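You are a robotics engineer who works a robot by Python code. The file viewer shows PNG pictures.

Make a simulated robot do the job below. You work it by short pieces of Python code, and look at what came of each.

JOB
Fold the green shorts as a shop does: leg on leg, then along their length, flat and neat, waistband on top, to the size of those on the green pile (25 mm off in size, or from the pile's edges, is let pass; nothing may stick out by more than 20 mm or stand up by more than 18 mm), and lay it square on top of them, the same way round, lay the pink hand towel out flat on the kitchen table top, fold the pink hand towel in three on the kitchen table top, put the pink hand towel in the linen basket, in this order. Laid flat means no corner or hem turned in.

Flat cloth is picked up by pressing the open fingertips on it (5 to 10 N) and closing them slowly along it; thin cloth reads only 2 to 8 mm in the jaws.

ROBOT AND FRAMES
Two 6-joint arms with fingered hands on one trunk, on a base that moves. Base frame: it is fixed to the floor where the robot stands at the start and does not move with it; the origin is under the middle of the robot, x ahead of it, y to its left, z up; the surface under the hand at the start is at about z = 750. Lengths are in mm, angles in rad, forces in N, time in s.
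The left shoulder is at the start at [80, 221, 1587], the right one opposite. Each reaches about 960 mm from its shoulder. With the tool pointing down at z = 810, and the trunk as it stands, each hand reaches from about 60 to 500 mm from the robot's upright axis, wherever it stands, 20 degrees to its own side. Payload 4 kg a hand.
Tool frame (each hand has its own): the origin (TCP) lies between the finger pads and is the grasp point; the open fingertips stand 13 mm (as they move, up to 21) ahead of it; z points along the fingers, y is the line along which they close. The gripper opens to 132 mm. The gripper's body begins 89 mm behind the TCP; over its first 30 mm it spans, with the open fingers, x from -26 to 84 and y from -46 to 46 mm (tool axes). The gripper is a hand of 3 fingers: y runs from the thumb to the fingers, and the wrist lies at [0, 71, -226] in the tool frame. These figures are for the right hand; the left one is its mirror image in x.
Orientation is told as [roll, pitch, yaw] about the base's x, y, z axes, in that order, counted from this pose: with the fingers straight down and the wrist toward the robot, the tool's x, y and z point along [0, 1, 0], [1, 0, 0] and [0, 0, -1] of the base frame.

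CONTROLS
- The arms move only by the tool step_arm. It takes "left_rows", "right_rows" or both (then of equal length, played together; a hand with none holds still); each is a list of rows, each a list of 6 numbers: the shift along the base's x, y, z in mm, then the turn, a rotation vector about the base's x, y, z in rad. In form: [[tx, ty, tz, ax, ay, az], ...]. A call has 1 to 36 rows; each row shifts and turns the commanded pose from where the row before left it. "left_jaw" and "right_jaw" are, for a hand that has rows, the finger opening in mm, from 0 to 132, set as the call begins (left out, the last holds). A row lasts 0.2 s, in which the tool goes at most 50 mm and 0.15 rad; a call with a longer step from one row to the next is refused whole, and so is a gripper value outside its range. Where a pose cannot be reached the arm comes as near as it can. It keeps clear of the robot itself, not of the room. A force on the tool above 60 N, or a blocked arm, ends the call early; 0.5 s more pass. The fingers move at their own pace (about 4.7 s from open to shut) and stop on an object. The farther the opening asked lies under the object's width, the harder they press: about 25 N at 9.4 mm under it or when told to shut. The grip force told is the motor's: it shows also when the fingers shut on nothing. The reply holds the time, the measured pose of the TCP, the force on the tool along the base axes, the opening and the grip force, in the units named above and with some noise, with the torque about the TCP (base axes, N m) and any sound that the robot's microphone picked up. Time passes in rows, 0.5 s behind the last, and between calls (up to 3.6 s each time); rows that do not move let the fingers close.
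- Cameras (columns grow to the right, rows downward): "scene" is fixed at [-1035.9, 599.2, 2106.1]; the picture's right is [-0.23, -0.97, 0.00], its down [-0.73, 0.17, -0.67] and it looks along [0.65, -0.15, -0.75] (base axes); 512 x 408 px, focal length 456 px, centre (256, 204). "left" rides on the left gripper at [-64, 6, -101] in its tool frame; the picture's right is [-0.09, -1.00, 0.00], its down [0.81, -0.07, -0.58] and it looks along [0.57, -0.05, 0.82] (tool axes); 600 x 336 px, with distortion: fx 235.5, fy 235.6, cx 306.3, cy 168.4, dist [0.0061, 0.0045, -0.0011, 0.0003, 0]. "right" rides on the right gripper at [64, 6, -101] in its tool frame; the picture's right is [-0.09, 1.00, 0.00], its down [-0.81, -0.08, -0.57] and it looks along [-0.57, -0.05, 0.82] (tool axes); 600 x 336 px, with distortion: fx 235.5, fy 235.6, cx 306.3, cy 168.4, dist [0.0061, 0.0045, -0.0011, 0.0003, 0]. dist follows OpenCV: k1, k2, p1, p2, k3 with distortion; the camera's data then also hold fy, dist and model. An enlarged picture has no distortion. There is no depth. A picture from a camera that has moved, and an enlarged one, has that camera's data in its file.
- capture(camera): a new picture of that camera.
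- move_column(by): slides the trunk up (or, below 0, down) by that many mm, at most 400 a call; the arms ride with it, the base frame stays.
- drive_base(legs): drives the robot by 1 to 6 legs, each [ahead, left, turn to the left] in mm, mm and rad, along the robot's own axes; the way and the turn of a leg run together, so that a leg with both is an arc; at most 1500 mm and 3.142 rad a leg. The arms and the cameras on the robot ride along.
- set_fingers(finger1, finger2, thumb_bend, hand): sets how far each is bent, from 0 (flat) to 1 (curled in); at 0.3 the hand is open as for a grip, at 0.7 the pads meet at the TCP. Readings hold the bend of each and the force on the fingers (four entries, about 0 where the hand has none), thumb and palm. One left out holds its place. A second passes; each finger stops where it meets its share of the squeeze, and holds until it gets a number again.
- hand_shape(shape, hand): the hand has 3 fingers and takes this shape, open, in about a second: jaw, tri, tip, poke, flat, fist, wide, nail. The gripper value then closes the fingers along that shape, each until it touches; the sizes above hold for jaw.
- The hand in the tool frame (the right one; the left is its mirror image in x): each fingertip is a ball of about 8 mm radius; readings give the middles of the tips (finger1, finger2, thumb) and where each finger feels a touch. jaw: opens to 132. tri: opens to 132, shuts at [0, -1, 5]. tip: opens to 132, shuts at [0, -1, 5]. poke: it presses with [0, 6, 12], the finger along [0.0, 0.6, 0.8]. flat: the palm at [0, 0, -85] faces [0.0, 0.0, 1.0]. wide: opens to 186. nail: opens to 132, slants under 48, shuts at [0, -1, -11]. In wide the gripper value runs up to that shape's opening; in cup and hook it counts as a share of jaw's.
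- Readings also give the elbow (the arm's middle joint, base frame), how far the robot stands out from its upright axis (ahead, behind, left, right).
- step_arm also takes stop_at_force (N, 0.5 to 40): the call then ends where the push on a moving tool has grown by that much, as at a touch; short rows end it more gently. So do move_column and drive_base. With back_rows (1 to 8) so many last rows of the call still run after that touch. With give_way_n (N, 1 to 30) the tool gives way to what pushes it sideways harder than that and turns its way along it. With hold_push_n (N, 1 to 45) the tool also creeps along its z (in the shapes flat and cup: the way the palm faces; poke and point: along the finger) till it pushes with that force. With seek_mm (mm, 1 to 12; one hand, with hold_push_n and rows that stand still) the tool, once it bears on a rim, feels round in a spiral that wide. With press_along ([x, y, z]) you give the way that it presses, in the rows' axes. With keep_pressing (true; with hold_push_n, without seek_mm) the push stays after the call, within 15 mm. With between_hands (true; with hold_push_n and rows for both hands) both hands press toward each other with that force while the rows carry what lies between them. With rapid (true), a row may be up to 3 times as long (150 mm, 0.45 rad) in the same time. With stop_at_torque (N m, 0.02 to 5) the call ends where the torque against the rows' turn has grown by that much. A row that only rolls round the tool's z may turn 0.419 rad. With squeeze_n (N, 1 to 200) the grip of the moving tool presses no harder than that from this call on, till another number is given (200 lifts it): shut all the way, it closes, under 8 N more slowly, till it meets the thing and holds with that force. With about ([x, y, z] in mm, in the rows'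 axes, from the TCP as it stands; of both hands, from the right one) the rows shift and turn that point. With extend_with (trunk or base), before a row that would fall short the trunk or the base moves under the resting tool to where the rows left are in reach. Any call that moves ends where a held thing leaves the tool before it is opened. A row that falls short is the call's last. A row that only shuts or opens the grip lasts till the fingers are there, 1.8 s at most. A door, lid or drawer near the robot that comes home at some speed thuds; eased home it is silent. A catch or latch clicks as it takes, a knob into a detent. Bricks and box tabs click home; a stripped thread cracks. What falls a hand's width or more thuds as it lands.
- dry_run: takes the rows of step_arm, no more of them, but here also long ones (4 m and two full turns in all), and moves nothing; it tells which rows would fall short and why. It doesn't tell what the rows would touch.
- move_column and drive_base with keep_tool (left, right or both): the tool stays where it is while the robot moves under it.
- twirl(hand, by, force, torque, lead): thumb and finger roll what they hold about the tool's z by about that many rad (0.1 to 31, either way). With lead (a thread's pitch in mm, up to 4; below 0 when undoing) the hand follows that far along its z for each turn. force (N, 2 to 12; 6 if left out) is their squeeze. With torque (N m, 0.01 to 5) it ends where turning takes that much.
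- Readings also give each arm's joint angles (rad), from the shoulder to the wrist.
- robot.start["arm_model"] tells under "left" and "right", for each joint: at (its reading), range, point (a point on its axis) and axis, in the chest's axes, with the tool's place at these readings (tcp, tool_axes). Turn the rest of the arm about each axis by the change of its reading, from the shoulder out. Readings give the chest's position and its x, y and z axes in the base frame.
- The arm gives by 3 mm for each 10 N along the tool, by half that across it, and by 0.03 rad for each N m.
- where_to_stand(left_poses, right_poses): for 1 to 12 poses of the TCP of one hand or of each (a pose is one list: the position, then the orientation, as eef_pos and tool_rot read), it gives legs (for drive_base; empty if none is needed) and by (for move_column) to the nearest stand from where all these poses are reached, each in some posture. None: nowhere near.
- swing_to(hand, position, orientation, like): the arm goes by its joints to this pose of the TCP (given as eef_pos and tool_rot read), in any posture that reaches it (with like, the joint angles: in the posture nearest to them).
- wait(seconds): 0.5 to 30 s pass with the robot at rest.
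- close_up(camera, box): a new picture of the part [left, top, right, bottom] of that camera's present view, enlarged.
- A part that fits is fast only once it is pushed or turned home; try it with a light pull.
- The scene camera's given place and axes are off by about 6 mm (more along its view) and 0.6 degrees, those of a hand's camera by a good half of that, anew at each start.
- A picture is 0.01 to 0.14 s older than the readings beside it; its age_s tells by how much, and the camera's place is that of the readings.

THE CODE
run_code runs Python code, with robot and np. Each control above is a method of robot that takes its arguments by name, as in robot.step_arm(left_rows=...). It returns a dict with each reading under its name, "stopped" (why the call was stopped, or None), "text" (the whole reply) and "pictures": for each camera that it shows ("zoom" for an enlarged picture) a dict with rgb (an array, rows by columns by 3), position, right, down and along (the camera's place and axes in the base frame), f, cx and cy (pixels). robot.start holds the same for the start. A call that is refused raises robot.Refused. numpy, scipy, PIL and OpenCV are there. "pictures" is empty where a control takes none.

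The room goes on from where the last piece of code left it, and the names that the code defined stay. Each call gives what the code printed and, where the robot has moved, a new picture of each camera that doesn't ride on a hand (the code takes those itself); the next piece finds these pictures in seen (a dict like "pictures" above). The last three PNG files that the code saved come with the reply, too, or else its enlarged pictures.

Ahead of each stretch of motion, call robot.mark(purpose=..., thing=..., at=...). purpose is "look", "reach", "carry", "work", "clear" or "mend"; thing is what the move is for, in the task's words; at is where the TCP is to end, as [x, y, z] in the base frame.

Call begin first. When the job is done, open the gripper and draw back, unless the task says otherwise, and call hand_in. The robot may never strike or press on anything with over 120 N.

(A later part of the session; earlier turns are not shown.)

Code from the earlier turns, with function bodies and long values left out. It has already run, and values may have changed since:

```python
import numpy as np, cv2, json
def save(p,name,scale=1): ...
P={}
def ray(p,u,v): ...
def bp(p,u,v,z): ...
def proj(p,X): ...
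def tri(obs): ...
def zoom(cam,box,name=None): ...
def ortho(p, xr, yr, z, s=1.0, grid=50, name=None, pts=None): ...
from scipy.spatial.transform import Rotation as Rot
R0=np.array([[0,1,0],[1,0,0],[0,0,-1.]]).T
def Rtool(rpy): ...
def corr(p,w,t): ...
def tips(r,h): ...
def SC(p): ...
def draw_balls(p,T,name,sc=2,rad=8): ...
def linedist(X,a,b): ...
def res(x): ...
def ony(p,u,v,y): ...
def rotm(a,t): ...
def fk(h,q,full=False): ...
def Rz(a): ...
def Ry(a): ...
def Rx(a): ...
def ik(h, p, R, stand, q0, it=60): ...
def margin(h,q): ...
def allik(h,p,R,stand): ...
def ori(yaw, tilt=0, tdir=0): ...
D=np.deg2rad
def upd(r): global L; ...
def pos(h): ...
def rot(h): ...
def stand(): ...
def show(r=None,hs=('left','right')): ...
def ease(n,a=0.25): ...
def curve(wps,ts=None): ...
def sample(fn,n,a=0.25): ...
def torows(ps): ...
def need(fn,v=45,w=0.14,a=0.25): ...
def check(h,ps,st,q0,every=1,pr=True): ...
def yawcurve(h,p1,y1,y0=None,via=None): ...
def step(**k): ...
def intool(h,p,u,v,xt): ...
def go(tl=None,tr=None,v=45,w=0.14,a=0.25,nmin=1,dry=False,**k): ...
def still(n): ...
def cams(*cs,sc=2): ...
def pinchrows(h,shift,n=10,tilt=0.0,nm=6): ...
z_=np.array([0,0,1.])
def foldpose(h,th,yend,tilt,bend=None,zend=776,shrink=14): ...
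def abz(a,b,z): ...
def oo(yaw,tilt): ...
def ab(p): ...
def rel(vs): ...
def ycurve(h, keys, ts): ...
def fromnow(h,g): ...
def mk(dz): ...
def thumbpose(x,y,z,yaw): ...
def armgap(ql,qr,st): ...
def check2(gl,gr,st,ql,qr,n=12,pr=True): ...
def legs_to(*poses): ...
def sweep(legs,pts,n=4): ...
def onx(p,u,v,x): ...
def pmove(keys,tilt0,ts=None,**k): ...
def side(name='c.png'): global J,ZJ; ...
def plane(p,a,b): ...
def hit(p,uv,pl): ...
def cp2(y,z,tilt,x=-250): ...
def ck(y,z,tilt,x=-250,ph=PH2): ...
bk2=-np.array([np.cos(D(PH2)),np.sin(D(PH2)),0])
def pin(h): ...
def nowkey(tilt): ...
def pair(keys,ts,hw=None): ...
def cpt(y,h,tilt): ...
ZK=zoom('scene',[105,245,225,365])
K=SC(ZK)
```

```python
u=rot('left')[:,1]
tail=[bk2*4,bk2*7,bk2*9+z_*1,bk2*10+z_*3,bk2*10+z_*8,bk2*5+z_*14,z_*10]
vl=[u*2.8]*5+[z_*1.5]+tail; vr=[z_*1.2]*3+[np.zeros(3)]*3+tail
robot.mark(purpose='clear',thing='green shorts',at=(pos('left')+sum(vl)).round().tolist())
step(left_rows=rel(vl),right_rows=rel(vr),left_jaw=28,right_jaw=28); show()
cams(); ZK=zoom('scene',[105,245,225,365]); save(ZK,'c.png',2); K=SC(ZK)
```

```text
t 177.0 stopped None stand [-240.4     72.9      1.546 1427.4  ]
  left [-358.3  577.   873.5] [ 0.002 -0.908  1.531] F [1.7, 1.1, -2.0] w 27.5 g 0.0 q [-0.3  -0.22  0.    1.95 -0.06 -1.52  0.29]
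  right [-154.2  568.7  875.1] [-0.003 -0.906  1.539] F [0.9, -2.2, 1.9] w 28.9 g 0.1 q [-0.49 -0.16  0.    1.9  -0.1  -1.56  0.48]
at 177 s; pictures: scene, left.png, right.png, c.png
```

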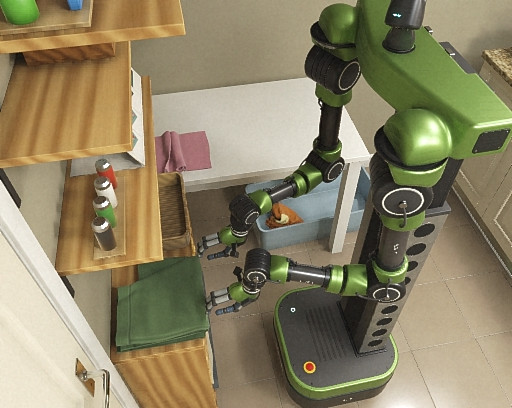

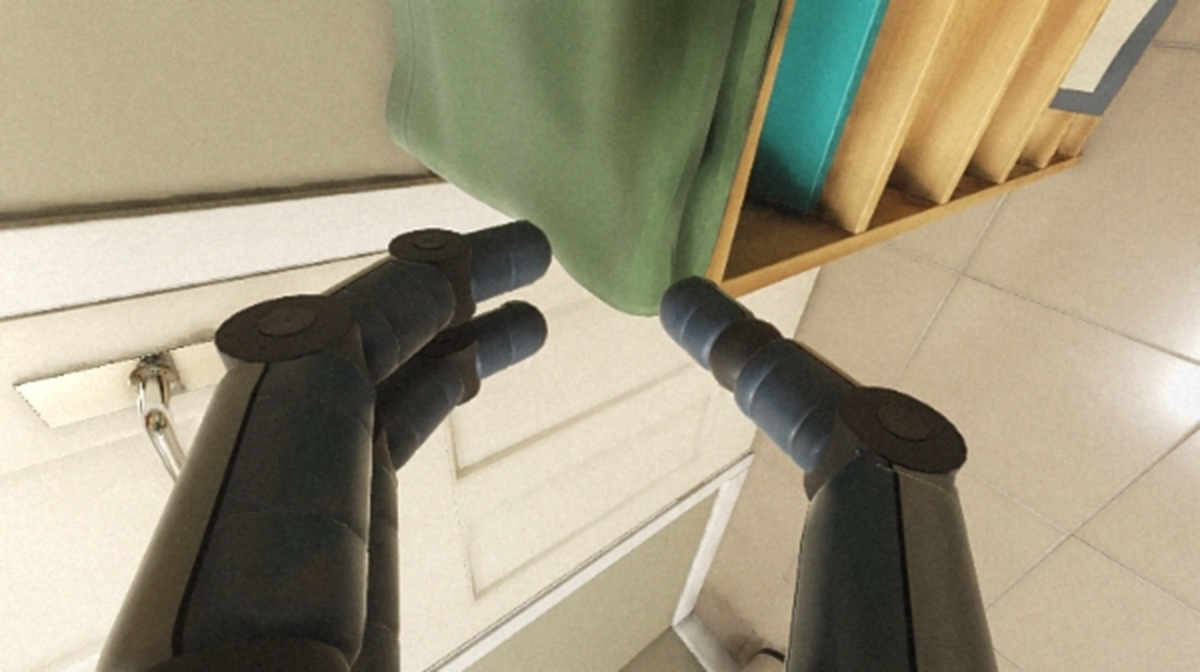

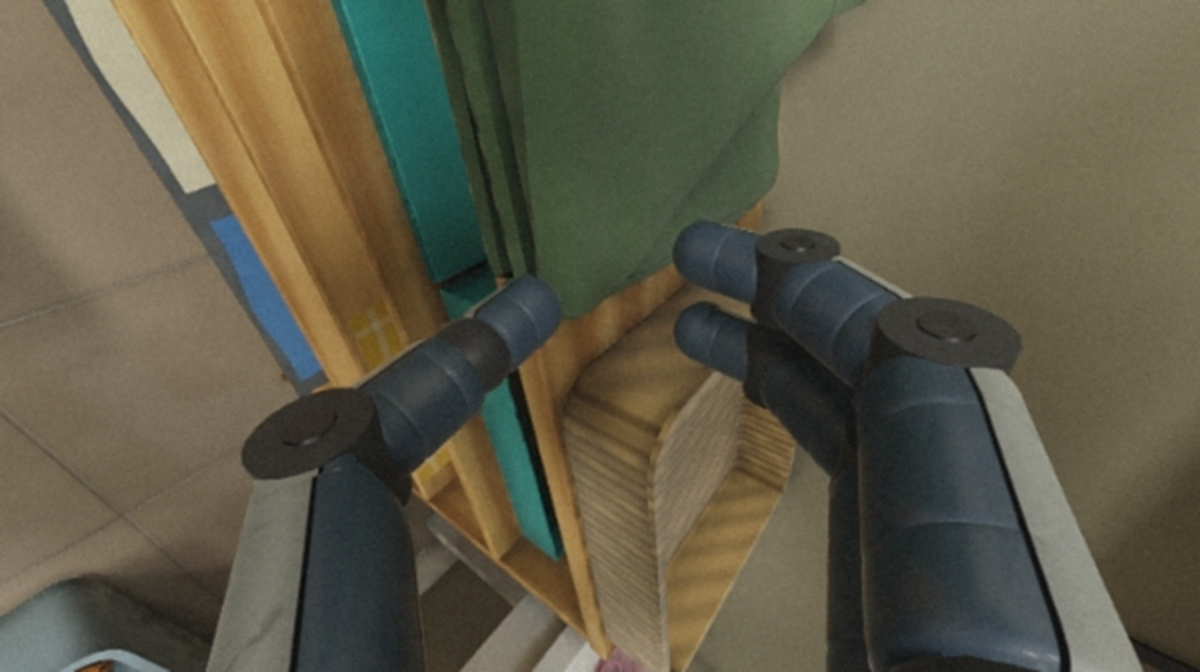

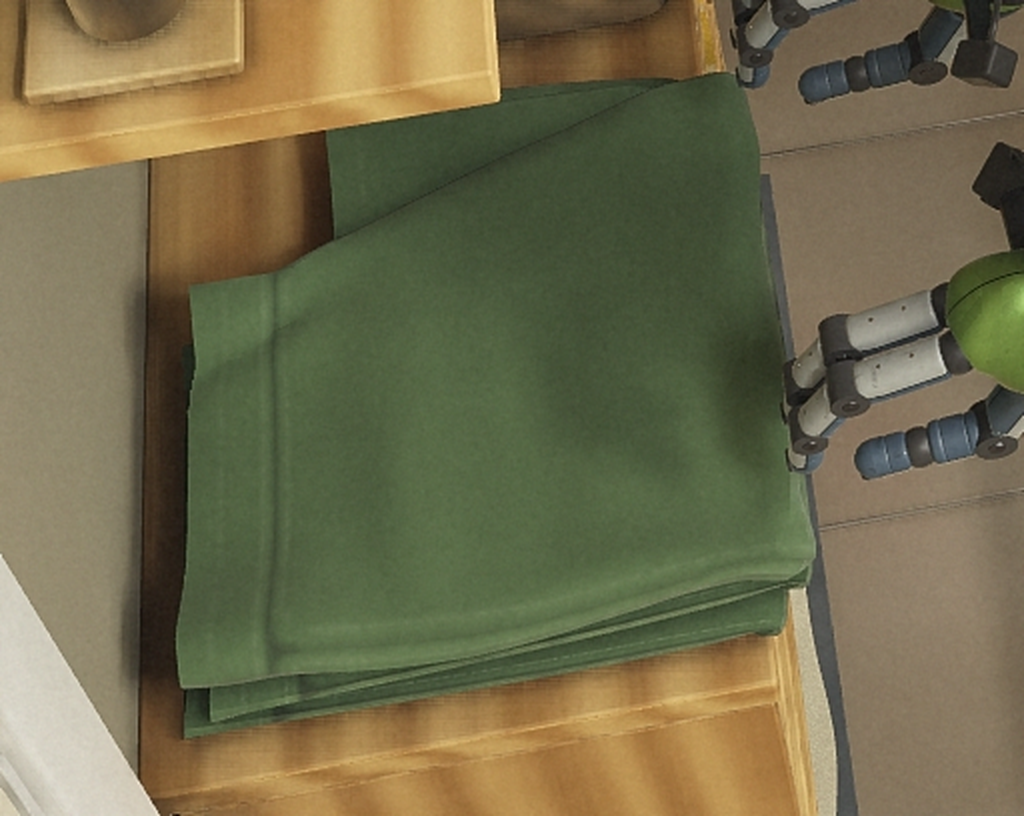

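```python
for n_,(u,v,z) in dict(wbS=(180,686,818),wbO=(190,288,820),hem=(330,180,818),side=(450,662,818),apexL=(814,555,822),apexR=(745,90,822),outer=(520,90,816),pileS=(211,720,806),pilefold=(808,583,808)).items(): print(n_,bp(K,u/2,v/2,z).round())
print('wb sil L',[ony(P['left'],u/2,v/2,877).round() for u,v in((394,10),(393,60),(386,115),(396,143))])
for x in(-365,-378): print('side sil',x,[onx(P['left'],u/2,v/2,x).round() for u,v in((420,162),(450,183),(520,218),(560,262),(600,298),(640,315))])
print('R sil',[ony(P['right'],u/2,v/2,871).round() for u,v in((866,2),(830,20))],[ony(P['right'],u/2,v/2,800).round() for u,v in((780,90),(778,170))])
print('fold top L',[ony(P['left'],u/2,v/2,612).round() for u,v in((690,10),(660,150),(640,250))],'R',[ony(P['right'],u/2,v/2,600).round() for u,v in((515,10),(525,150),(545,270))])
ZH=zoom('left',[170,0,400,180]); save(ZH,'a.png',2)
ZI=zoom('right',[210,0,450,180]); save(ZI,'b.png',2)
ZK2=zoom('scene',[110,305,220,360]); save(ZK2,'c.png',2)
```

```text
wbS [-376.  878.  818.]
wbO [-175.  867.  820.]
hem [-128.  798.  818.]
side [-392.  762.  818.]
apexL [-381.  599.  822.]
apexR [-125.  591.  822.]
outer [-94. 702. 816.]
pileS [-389.  868.  806.]
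pilefold [-387.  604.  808.]
wb sil L [array([-299.,  877.,  822.]), array([-327.,  877.,  828.]), array([-360.,  877.,  839.]), array([-379.,  877.,  836.])]
side sil -365 [array([-365.,  768.,  855.]), array([-365.,  725.,  856.]), array([-365.,  668.,  850.]), array([-365.,  624.,  859.]), array([-365.,  596.,  862.]), array([-365.,  582.,  858.])]
side sil -378 [array([-378.,  818.,  839.]), array([-378.,  768.,  840.]), array([-378.,  700.,  833.]), array([-378.,  648.,  843.]), array([-378.,  615.,  847.]), array([-378.,  598.,  843.])]
R sil [array([-194.,  871.,  844.]), array([-186.,  871.,  824.])] [array([-160.,  800.,  823.]), array([-113.,  800.,  826.])]
fold top L [array([-292.,  612.,  824.]), array([-328.,  612.,  829.]), array([-361.,  612.,  833.])] R [array([-218.,  600.,  827.]), array([-182.,  600.,  819.]), array([-137.,  600.,  816.])]
at 177 s; pictures: a.png, b.png, c.png
```

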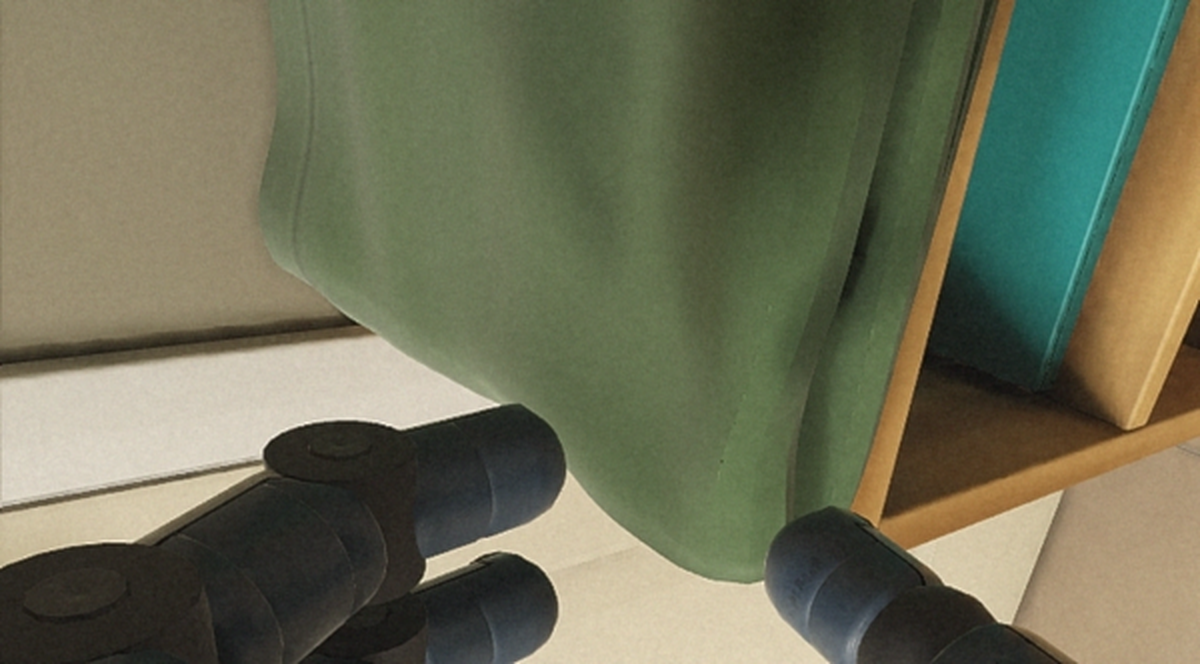

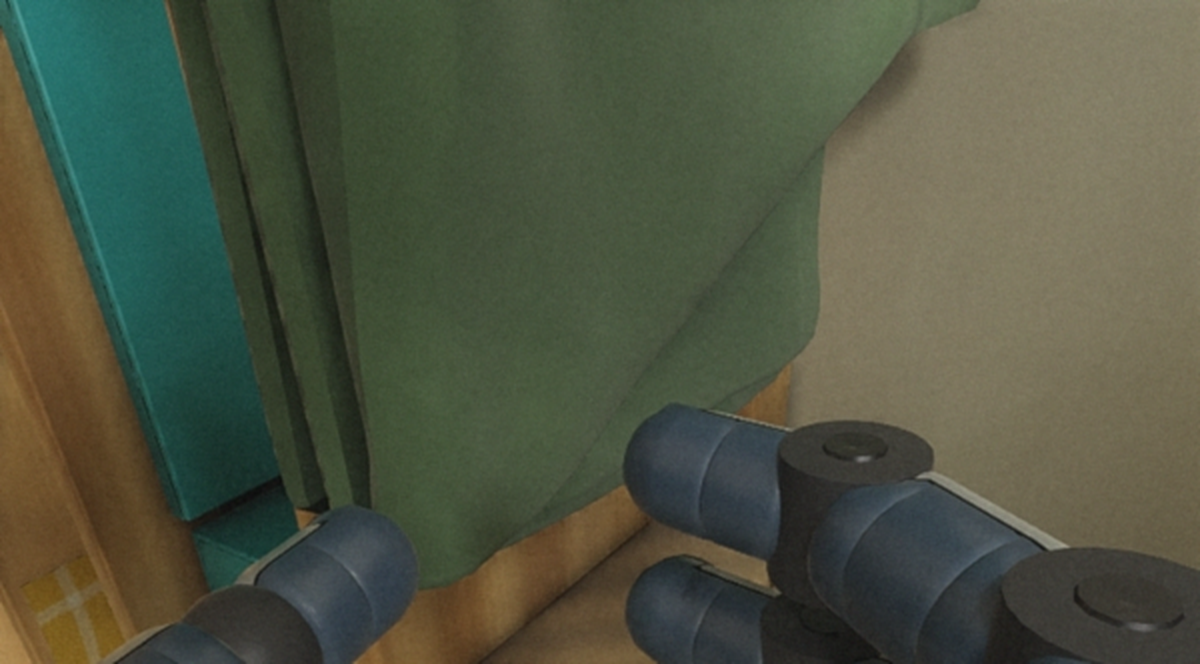

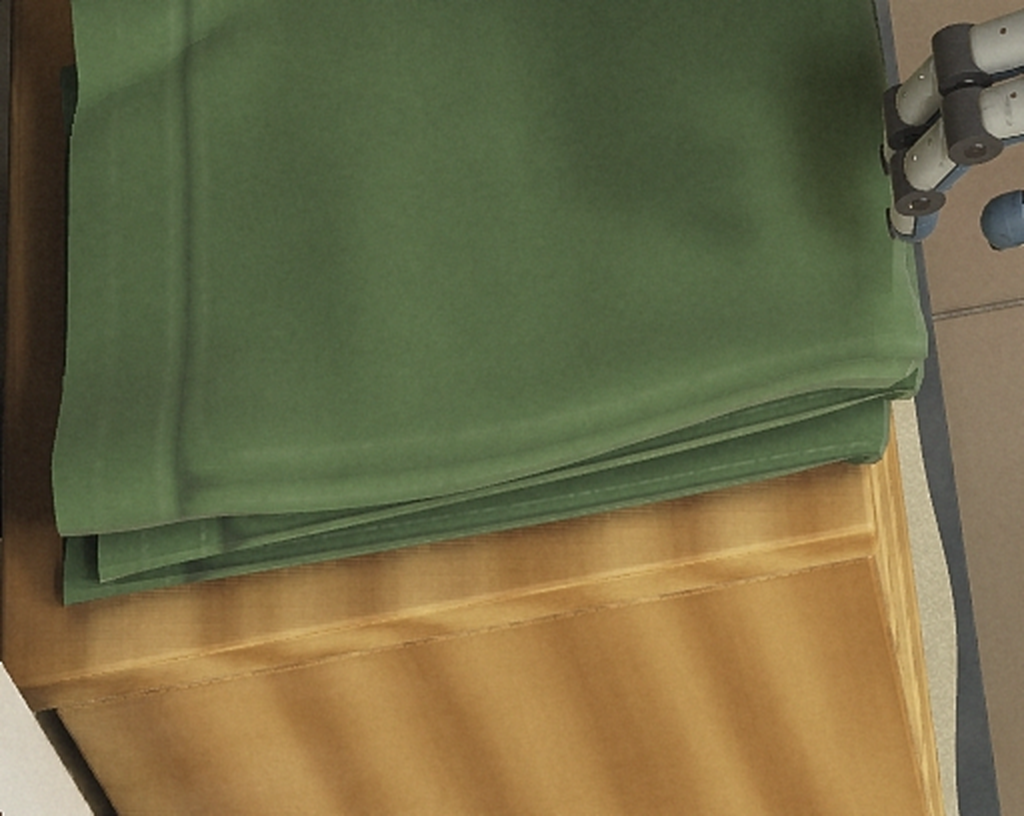

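```python
Rp=ori(D(88),D(58),D(88))
robot.mark(purpose='work',thing='green shorts',at=[-371,858,842])
go([([-363,680,895],Rp),([-371,835,892],Rp),([-372,858,846],Rp)],[([-168,675,895],Rp),([-184,832,892],Rp),([-185,855,846],Rp)],v=36)
step(left_rows=still(5),right_rows=still(5),hold_push_n=11,press_along=[0,0,-1]); show()
ZK=zoom('scene',[105,245,225,365]); save(ZK,'c.png',2); K=SC(ZK)
```

```text
t 181.9 stopped None stand [-240.4     72.9      1.546 1425.3  ]
  left [-372.1  857.8  845.9] [-0.002 -1.009  1.534] F [0.5, 0.4, 12.3] w 26.2 g 0.1 q [-0.12  0.52  0.    0.89 -0.04 -1.1   0.12]
  right [-185.5  855.1  847. ] [-0.005 -1.003  1.541] F [1.3, -3.6, 10.2] w 27.2 g 0.1 q [-0.33  0.67  0.    0.64 -0.12 -1.02  0.39]
at 182 s; pictures: scene, c.png
```

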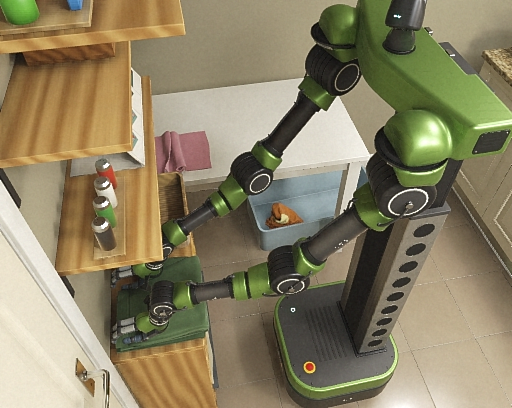

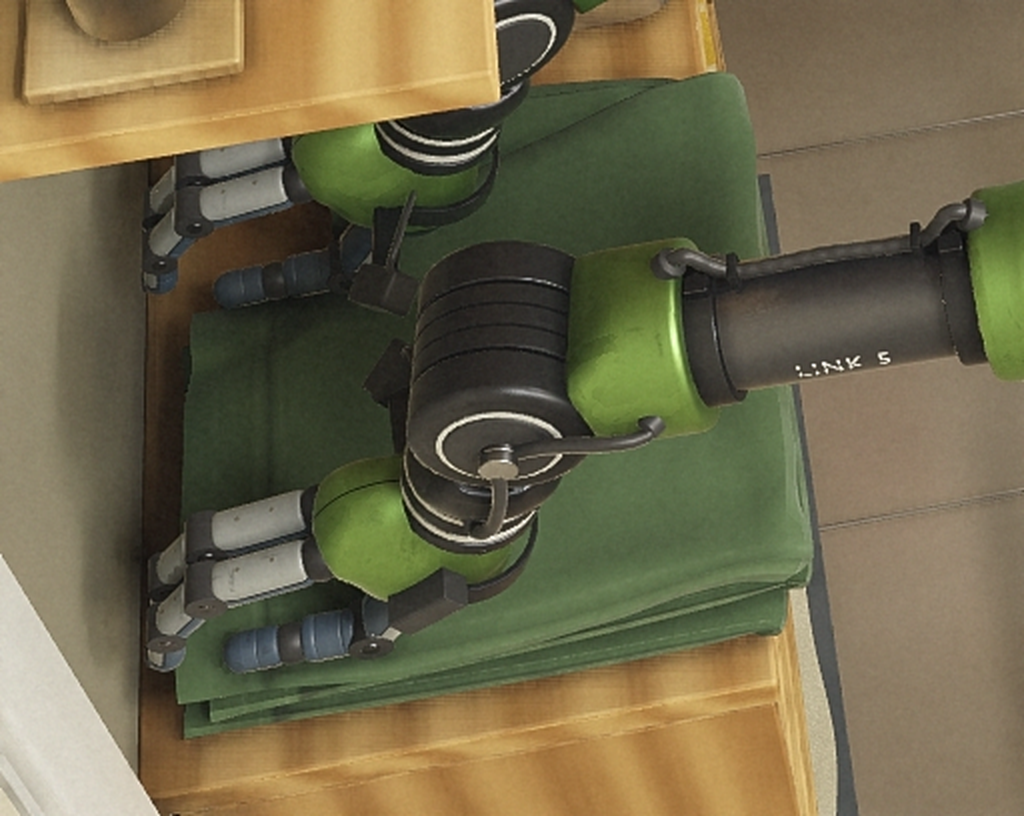

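```python
show()
import inspect
```

```text
t 181.9 stopped None stand [-240.4     72.9      1.546 1425.3  ]
  left [-372.1  857.8  845.9] [-0.002 -1.009  1.534] F [0.5, 0.4, 12.3] w 26.2 g 0.1 q [-0.12  0.52  0.    0.89 -0.04 -1.1   0.12]
  right [-185.5  855.1  847. ] [-0.005 -1.003  1.541] F [1.3, -3.6, 10.2] w 27.2 g 0.1 q [-0.33  0.67  0.    0.64 -0.12 -1.02  0.39]
at 182 s; pictures: none, as the robot has not moved
```

```python
robot.mark(purpose='work',thing='green shorts',at=[-378,790,852])
r=go([((-373,852,875),Rp),((-377,800,878),Rp),((-378,790,864),Rp)],[((-186,850,878),Rp),((-186,780,890),Rp),((-186,700,890),Rp)],v=40)
show()
r=step(left_rows=still(6),hold_push_n=11,press_along=[0,0,-1]); show()
cams('right'); z=zoom('scene',[105,245,225,365],'z.png')
```

```text
t 183.9 stopped None stand [-240.4     72.9      1.546 1425.2  ]
  left [-377.6  790.3  857.9] [-0.003 -1.014  1.536] F [2.3, 2.1, -1.6] w 27.5 g 0.0 q [-0.13  0.27  0.    1.3  -0.04 -1.26  0.13]
  right [-185.6  701.2  886.6] [ 0.003 -1.021  1.532] F [1.0, -1.6, 3.0] w 29.2 g 0.1 q [-0.44  0.14  0.    1.57 -0.14 -1.41  0.45]
t 185.7 stopped None stand [-240.4     72.9      1.546 1425.2  ]
  left [-376.8  790.2  845.7] [-0.005 -1.004  1.539] F [2.9, -0.7, 12.5] w 26.5 g 0.0 q [-0.13  0.29  0.    1.25 -0.04 -1.23  0.13]
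  right [-185.3  700.4  887. ] [ 0.003 -1.023  1.532] F [0.5, -1.4, 2.7] w 29.2 g 0.1 q [-0.44  0.14  0.    1.56 -0.14 -1.4   0.45]
at 186 s; pictures: scene, right.png, z.png
```

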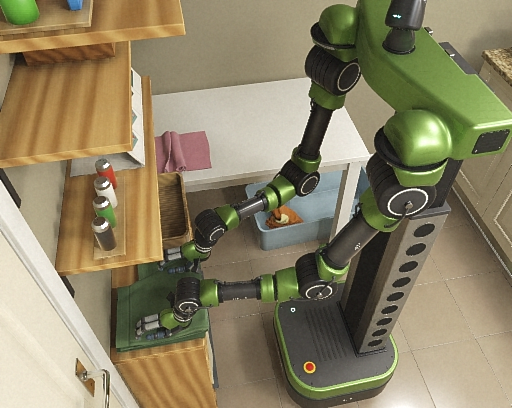

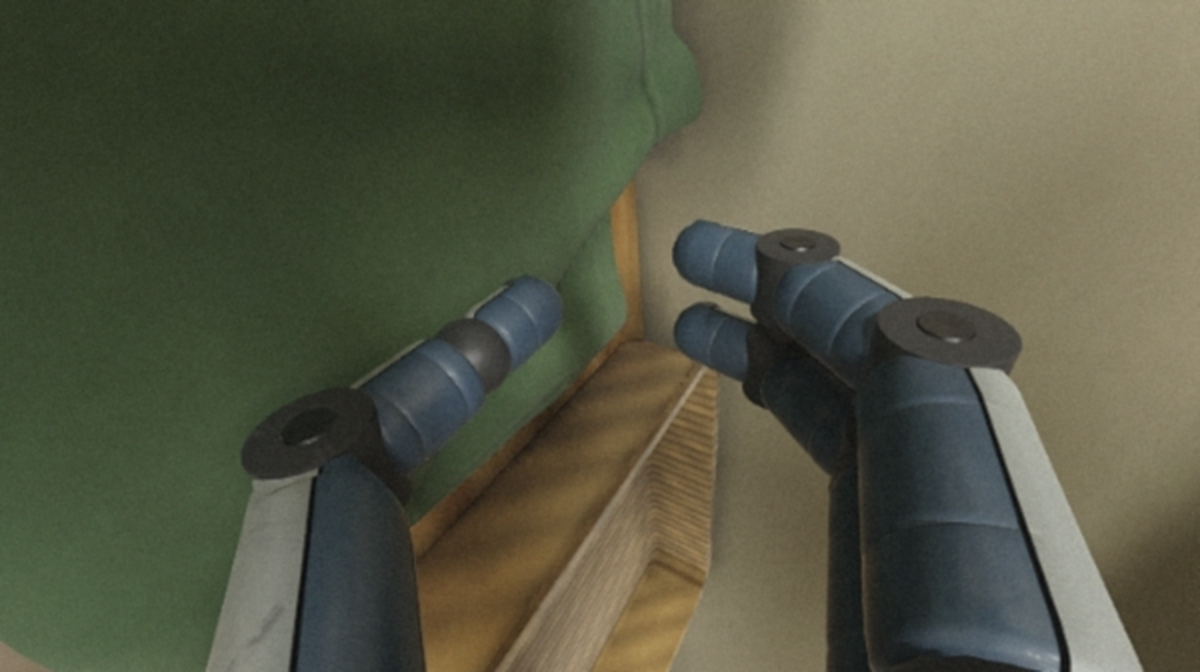

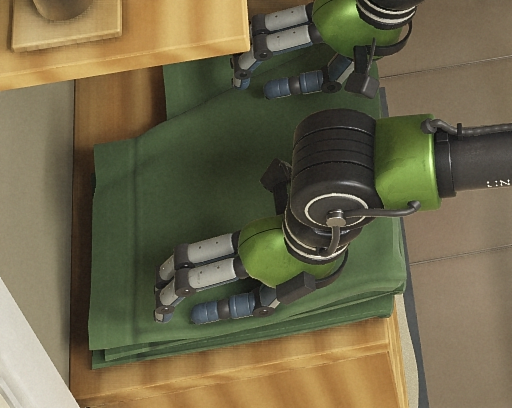

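```python
robot.mark(purpose='work',thing='green shorts',at=[-372,665,848])
r=go([((-376,786,870),Rp),((-375,735,872),Rp),((-375,727,861),Rp)],[((-186,640,886),Rp),((-190,570,878),Rp)],v=40)
r=step(left_rows=still(6),hold_push_n=11,press_along=[0,0,-1]); show()
r=go([((-374,723,870),Rp),((-371,676,872),Rp),((-371,668,861),Rp)],None,v=40)
r=step(left_rows=still(6),hold_push_n=11,press_along=[0,0,-1]); show()
robot.mark(purpose='clear',thing='green shorts',at=[-371,570,878])
r=go([((-370,664,874),Rp),((-371,620,882),Rp),((-371,570,878),Rp)],None,v=40); show()
cams(); z=zoom('scene',[105,245,225,365],'z.png')
```

```text
t 189.2 stopped None stand [-240.4     72.9      1.546 1425.3  ]
  left [-375.2  726.3  846.9] [ 0.    -1.012  1.543] F [2.6, 0.7, 12.2] w 26.2 g 0.0 q [-0.16  0.11  0.    1.49 -0.05 -1.28  0.17]
  right [-189.5  569.3  878.3] [ 0.007 -1.012  1.531] F [-0.4, -1.2, 2.1] w 29.2 g 0.0 q [-0.61 -0.16  0.    1.87 -0.18 -1.45  0.61]
t 192.4 stopped None stand [-240.4     72.9      1.546 1425.2  ]
  left [-372.1  668.6  848.4] [ 0.009 -1.018  1.524] F [1.0, 2.5, 11.7] w 26.5 g 0.1 q [-0.2  -0.05  0.    1.66 -0.07 -1.31  0.19]
  right [-189.8  569.5  878.2] [ 0.007 -1.012  1.531] F [1.1, -2.1, 3.1] w 29.2 g 0.1 q [-0.61 -0.16  0.    1.87 -0.18 -1.45  0.61]
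t 193.8 stopped None stand [-240.4     72.9      1.546 1425.2  ]
  left [-370.9  570.2  874.2] [-0.01  -1.018  1.548] F [2.3, 2.3, -1.2] w 27.5 g 0.1 q [-0.28 -0.3   0.    1.98 -0.08 -1.36  0.29]
  right [-189.9  570.1  878. ] [ 0.005 -1.011  1.532] F [0.6, -2.3, 2.7] w 29.2 g 0.1 q [-0.61 -0.16  0.    1.87 -0.18 -1.45  0.61]
at 194 s; pictures: scene, left.png, right.png, z.png
```

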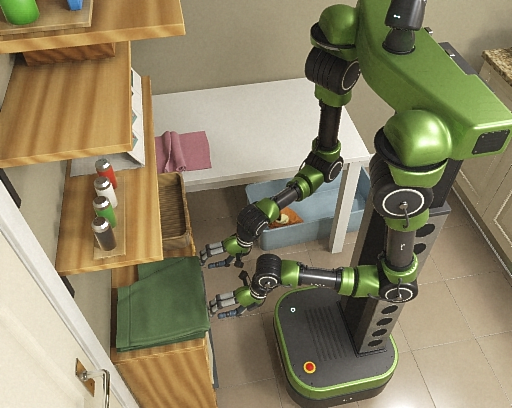

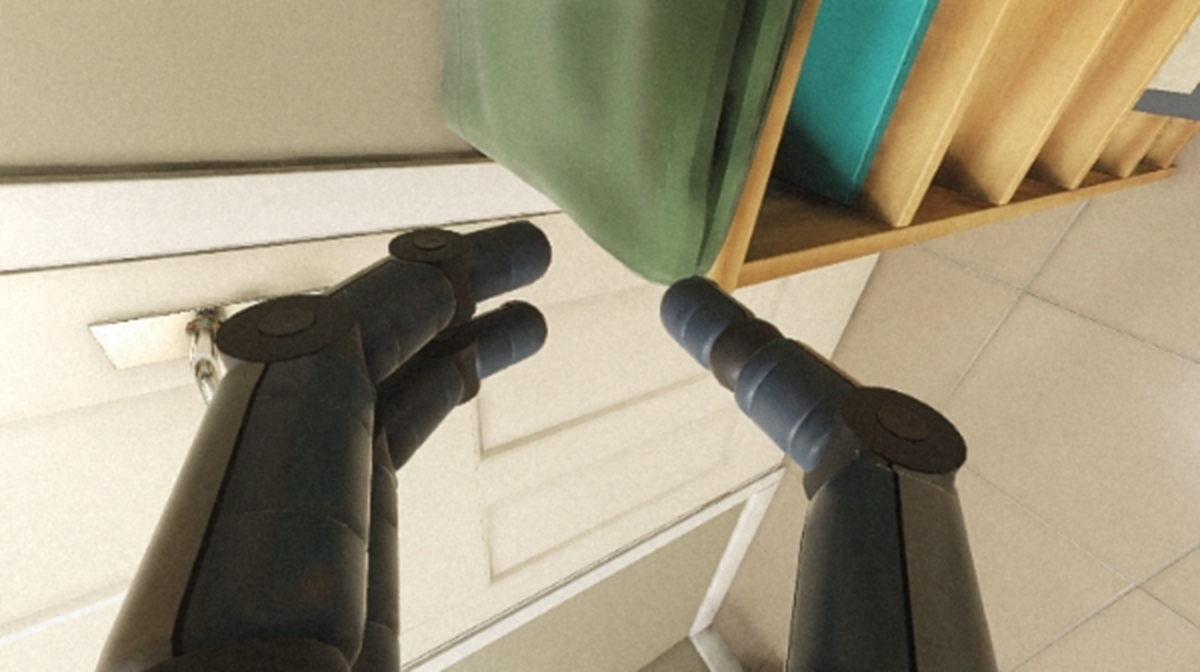

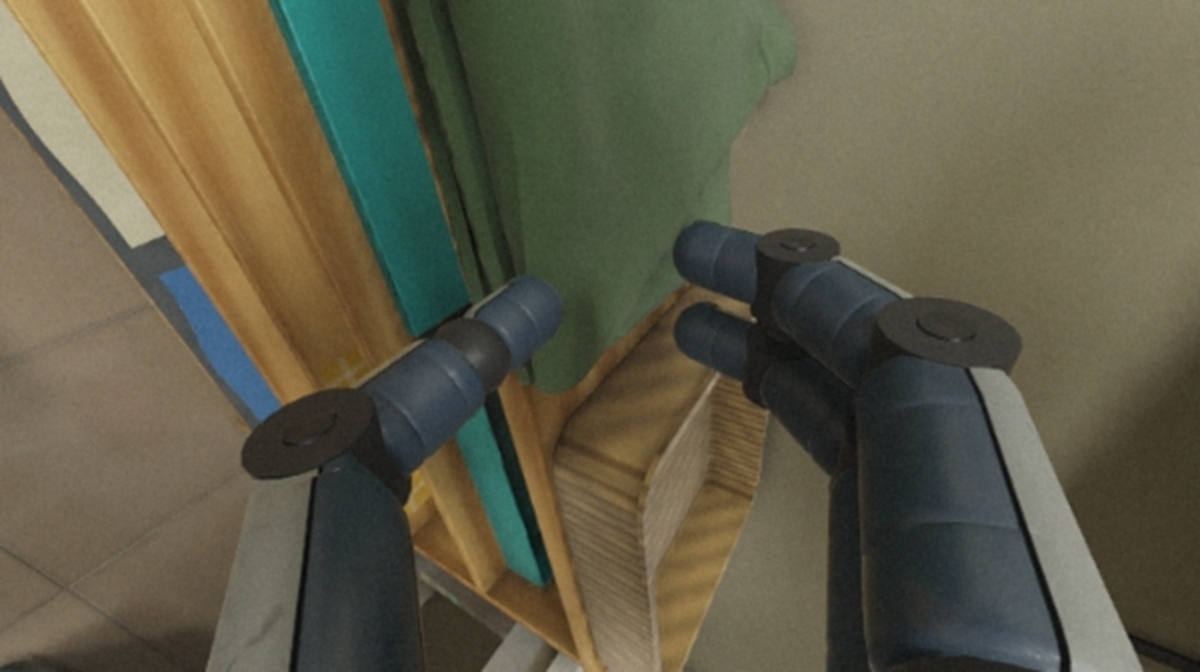

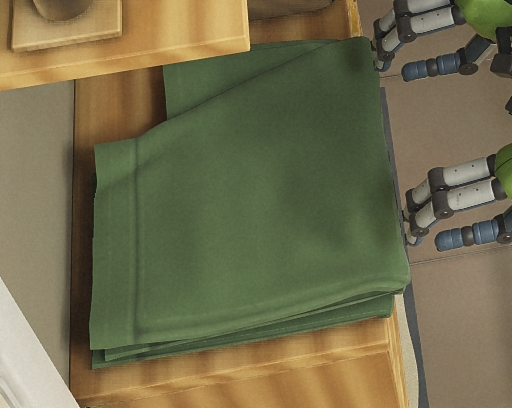

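```python
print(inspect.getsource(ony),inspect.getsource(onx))
Z=SC(z)
R_=P['right']; L_=P['left']
for nm,(u,v) in dict(a=(793,60),b=(790,25),c=(775,0),d=(765,90),e=(732,145),f=(730,215)).items():
    print(nm,[ony(R_,u/2,v/2,y).round().tolist() for y in (845,865,885)])
for nm,(u,v) in dict(a=(446,0),b=(443,60),c=(445,122),d=(490,157),e=(560,210),f=(610,252),g=(660,280)).items():
    print(nm,[ony(L_,u/2,v/2,y).round().tolist() for y in (885,)],[onx(L_,u/2,v/2,x).round().tolist() for x in (-380,-390)])
z1=zoom('left',[180,0,420,160],'zl.png'); z2=zoom('right',[180,0,420,200],'zr.png')
ortho(Z,(-450,-50),(560,940),825,2,name='o.png')
```

```text
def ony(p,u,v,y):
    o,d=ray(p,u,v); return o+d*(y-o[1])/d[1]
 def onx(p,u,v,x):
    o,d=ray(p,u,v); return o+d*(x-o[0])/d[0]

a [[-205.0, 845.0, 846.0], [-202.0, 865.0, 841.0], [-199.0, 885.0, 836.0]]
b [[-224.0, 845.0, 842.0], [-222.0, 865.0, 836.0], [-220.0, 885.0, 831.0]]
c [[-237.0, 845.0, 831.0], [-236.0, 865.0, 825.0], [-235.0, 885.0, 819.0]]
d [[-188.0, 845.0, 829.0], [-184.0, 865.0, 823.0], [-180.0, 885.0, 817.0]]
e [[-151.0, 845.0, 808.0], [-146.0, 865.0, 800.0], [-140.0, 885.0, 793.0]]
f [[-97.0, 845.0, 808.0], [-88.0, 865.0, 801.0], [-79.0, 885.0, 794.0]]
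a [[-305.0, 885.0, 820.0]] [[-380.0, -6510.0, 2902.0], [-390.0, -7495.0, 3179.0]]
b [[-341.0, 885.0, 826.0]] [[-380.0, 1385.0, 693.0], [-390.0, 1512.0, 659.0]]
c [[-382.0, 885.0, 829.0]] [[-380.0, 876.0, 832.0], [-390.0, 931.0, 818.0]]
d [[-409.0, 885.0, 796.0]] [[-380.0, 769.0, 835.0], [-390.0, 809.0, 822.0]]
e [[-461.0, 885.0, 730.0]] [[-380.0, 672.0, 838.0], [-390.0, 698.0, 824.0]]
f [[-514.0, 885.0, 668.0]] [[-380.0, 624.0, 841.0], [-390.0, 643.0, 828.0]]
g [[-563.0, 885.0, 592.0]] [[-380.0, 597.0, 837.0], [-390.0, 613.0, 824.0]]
at 194 s; pictures: zl.png, zr.png, o.png
```

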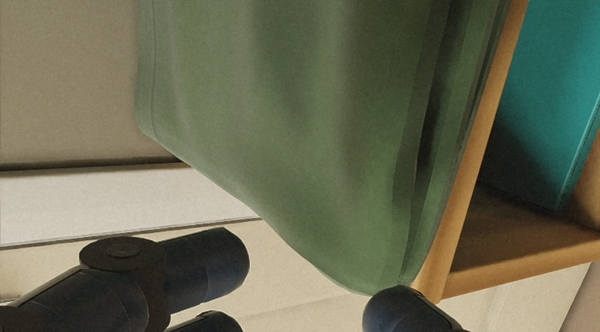

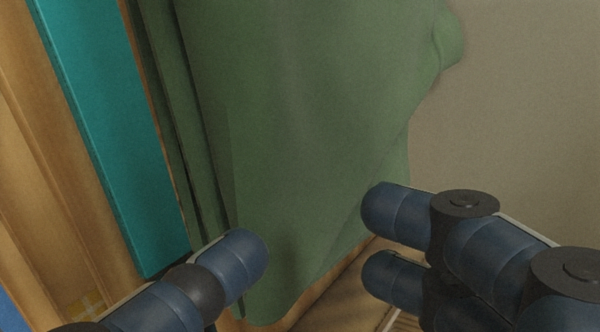

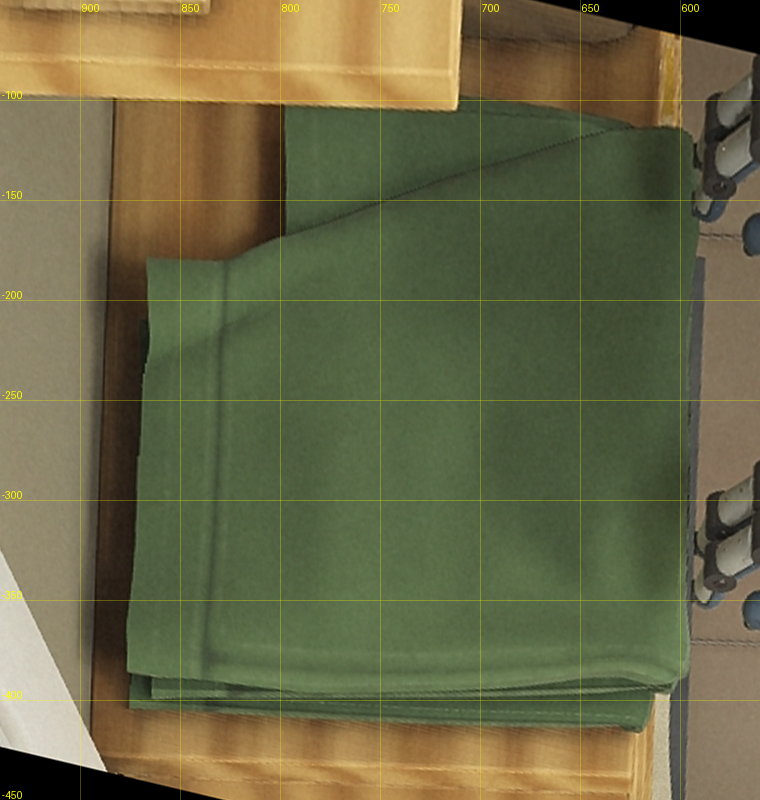

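```python
zr=zoom('right',[340,0,440,80],'zr.png')
zs=zoom('scene',[110,265,170,320],'zs.png')
print(zr['rgb'].shape,zs['rgb'].shape)
print(R_['position'])
# earlier view
Rprev=Rot.from_euler('xyz',[0.003,-1.023,1.532]).as_matrix()@R0
pp=dict(R_); dR=Rprev@rot('right').T
pp['position']=np.array([-185.3,700.4,887.])+dR@(np.array(R_['position'])-pos('right'))
for k in('right','down','along'): pp[k]=dR@np.array(R_[k])
```

```text
(332, 600, 3) (408, 512, 3)
[-256.8  490.6  936.5]
at 194 s; pictures: zr.png, zs.png
```

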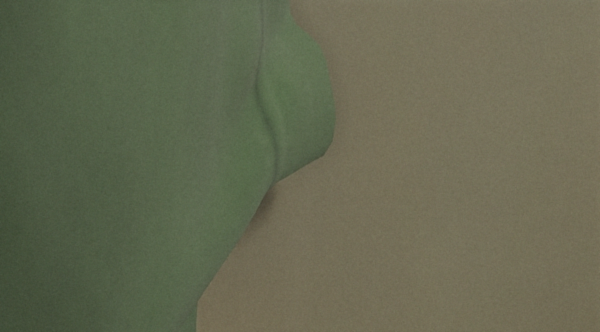

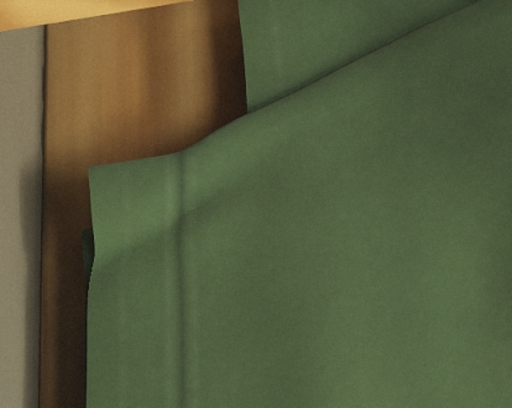

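```python
ZS=SC(zs)
print('corner',tri([(zr,325,156),(ZS,89,168)]))
print('seam end',tri([(zr,274,186),(ZS,183,152)]))
for u,v in[(291,12),(305,30),(322,50),(332,80),(335,120),(332,143),(325,156)]:
    print((u,v),ony(zr,u,v,864).round(),ony(zr,u,v,872).round())
for u,v in [(89,168),(92,210),(94,250),(92,275),(88,310),(86,400)]:
    print((u,v),ony(ZS,u,v,868).round(),ony(ZS,u,v,872).round())
print(tri([(pp,700/2,95/2),(R_,794/2,60/2)]),tri([(pp,696/2,118/2),(R_,790/2,76/2)]))
```

```text
corner (array([-192.44599805,  862.33004347,  842.40512247]), [1.1, 1.1])
seam end (array([-191.16599752,  823.27483354,  838.13180548]), [1.2, 1.2])
(291, 12) [-233.  864.  827.] [-233.  872.  824.]
(305, 30) [-228.  864.  831.] [-228.  872.  829.]
(322, 50) [-223.  864.  837.] [-222.  872.  835.]
(332, 80) [-214.  864.  841.] [-214.  872.  839.]
(335, 120) [-203.  864.  843.] [-202.  872.  841.]
(332, 143) [-197.  864.  843.] [-195.  872.  841.]
(325, 156) [-193.  864.  841.] [-192.  872.  839.]
(89, 168) [-173.  868.  816.] [-160.  872.  796.]
(92, 210) [-193.  868.  813.] [-181.  872.  794.]
(94, 250) [-213.  868.  812.] [-201.  872.  793.]
(92, 275) [-229.  868.  818.] [-217.  872.  799.]
(88, 310) [-252.  868.  829.] [-240.  872.  809.]
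(86, 400) [-300.  868.  839.] [-289.  872.  820.]
(array([-202.28424982,  866.0748694 ,  840.9796221 ]), [0.4, 0.4]) (array([-193.28116798,  860.60242145,  840.96772597]), [0.1, 0.1])
at 194 s; pictures: none, as the robot has not moved
```

```python
robot.mark(purpose='work',thing='green shorts',at=[-200,860,846])
r=go(None,[((-196,680,890),Rp),((-200,840,888),Rp),((-200,860,868),Rp)],v=45); show()
r=step(right_rows=still(12),hold_push_n=16,press_along=[0,0,-1]); show()
zs=zoom('scene',[105,245,225,365],'zs.png')
robot.mark(purpose='clear',thing='green shorts',at=[-190,570,878])
r=go(None,[((-200,856,880),Rp),((-198,780,892),Rp),((-190,570,878),Rp)],v=45); show()
zr2=zoom('right',[340,0,440,80],'zr.png'); zs2=zoom('scene',[110,265,170,320],'zs2.png')
```

```text
t 196.3 stopped None stand [-240.4     72.9      1.546 1425.2  ]
  left [-371.2  569.6  873.4] [-0.01  -1.018  1.548] F [2.1, 2.0, -1.3] w 27.5 g 0.1 q [-0.29 -0.31  0.    1.98 -0.09 -1.36  0.29]
  right [-200.2  860.3  867.7] [ 0.005 -1.012  1.532] F [0.9, -2.1, 3.4] w 29.2 g 0.1 q [-0.35  0.66  0.    0.71 -0.12 -1.08  0.4 ]
t 199.3 stopped None stand [-240.4     72.9      1.546 1425.2  ]
  left [-371.1  569.1  873.6] [-0.01  -1.018  1.548] F [2.1, 1.8, -1.5] w 27.5 g 0.1 q [-0.28 -0.3   0.    1.98 -0.08 -1.36  0.29]
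  right [-201.4  861.1  845.2] [ 0.002 -0.998  1.539] F [2.1, -3.7, 16.6] w 27.5 g 0.0 q [-0.35  0.75  0.    0.48 -0.13 -0.95  0.41]
t 202.2 stopped None stand [-240.4     72.9      1.546 1425.2  ]
  left [-371.   569.9  873.3] [-0.01  -1.016  1.548] F [2.4, 2.2, -1.9] w 27.5 g 0.0 q [-0.28 -0.3   0.    1.98 -0.08 -1.36  0.29]
  right [-188.8  569.4  873. ] [-0.002 -1.028  1.531] F [0.7, -1.5, 3.2] w 29.2 g 0.0 q [-0.62 -0.17  0.    1.85 -0.2  -1.42  0.64]
at 202 s; pictures: scene, zs.png, zr.png, zs2.png
```

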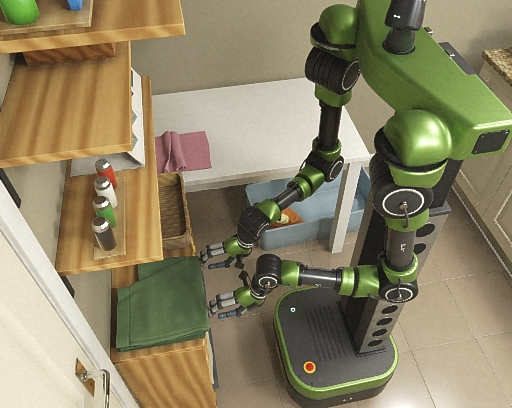

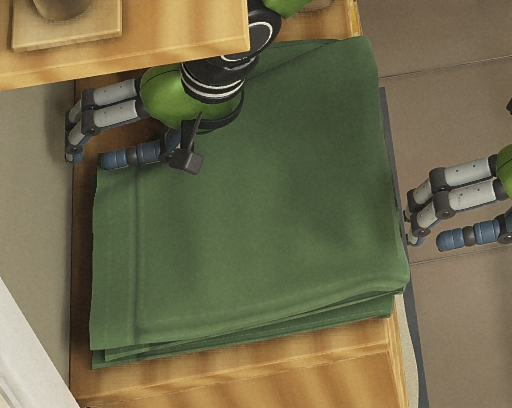

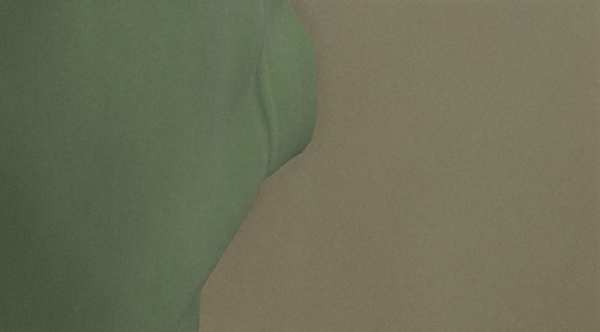

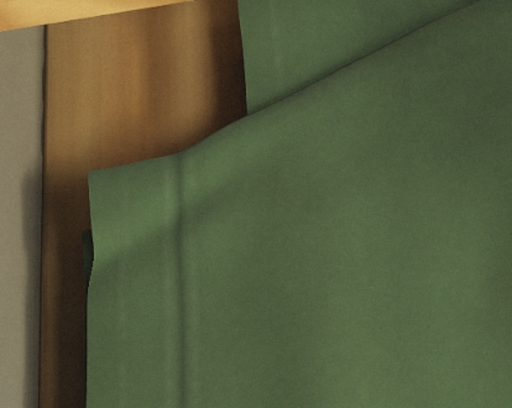

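```python
ZS2=SC(zs2)
print('corner',tri([(zr2,303,152),(ZS2,89,172)]))
print('seam end',tri([(zr2,263,179),(ZS2,183,152)]))
for u,v in[(293,10),(308,32),(316,60),(317,100),(313,135),(303,152)]:
    print((u,v),ony(zr2,u,v,864).round())
print('seam',[ony(zr2,u,v,826).round() for u,v in[(266,10),(256,70),(262,110),(268,150)]])
print('hem top',ony(zr2,200,300,799).round(),ony(zr2,199,328,799).round())
zl=zoom('left',[190,0,290,90],'zl.png')
print(zl['rgb'].shape)
```

```text
corner (array([-189.99393097,  863.86746848,  835.18756759]), [1.3, 1.3])
seam end (array([-189.44543401,  823.88438923,  834.36988734]), [1.9, 1.9])
(293, 10) [-231.  864.  827.]
(308, 32) [-224.  864.  833.]
(316, 60) [-217.  864.  836.]
(317, 100) [-206.  864.  837.]
(313, 135) [-196.  864.  837.]
(303, 152) [-191.  864.  834.]
seam [array([-234.,  826.,  830.]), array([-219.,  826.,  828.]), array([-209.,  826.,  831.]), array([-199.,  826.,  834.])]
hem top [-162.  799.  823.] [-153.  799.  823.]
(332, 600, 3)
at 202 s; pictures: zl.png
```

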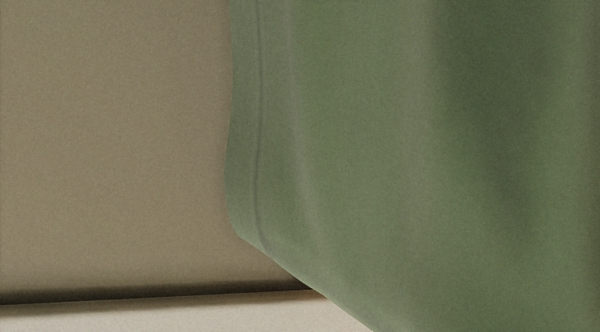

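```python
zt=zoom('scene',[145,115,225,180],'zt.png'); ZT=SC(zt)
ortho(ZT,(280,760),(380,820),755,2,name='o.png')
zb=zoom('scene',[130,150,240,280],'zb.png'); ZB=SC(zb)
```

```text
at 202 s; pictures: zt.png, o.png, zb.png
```

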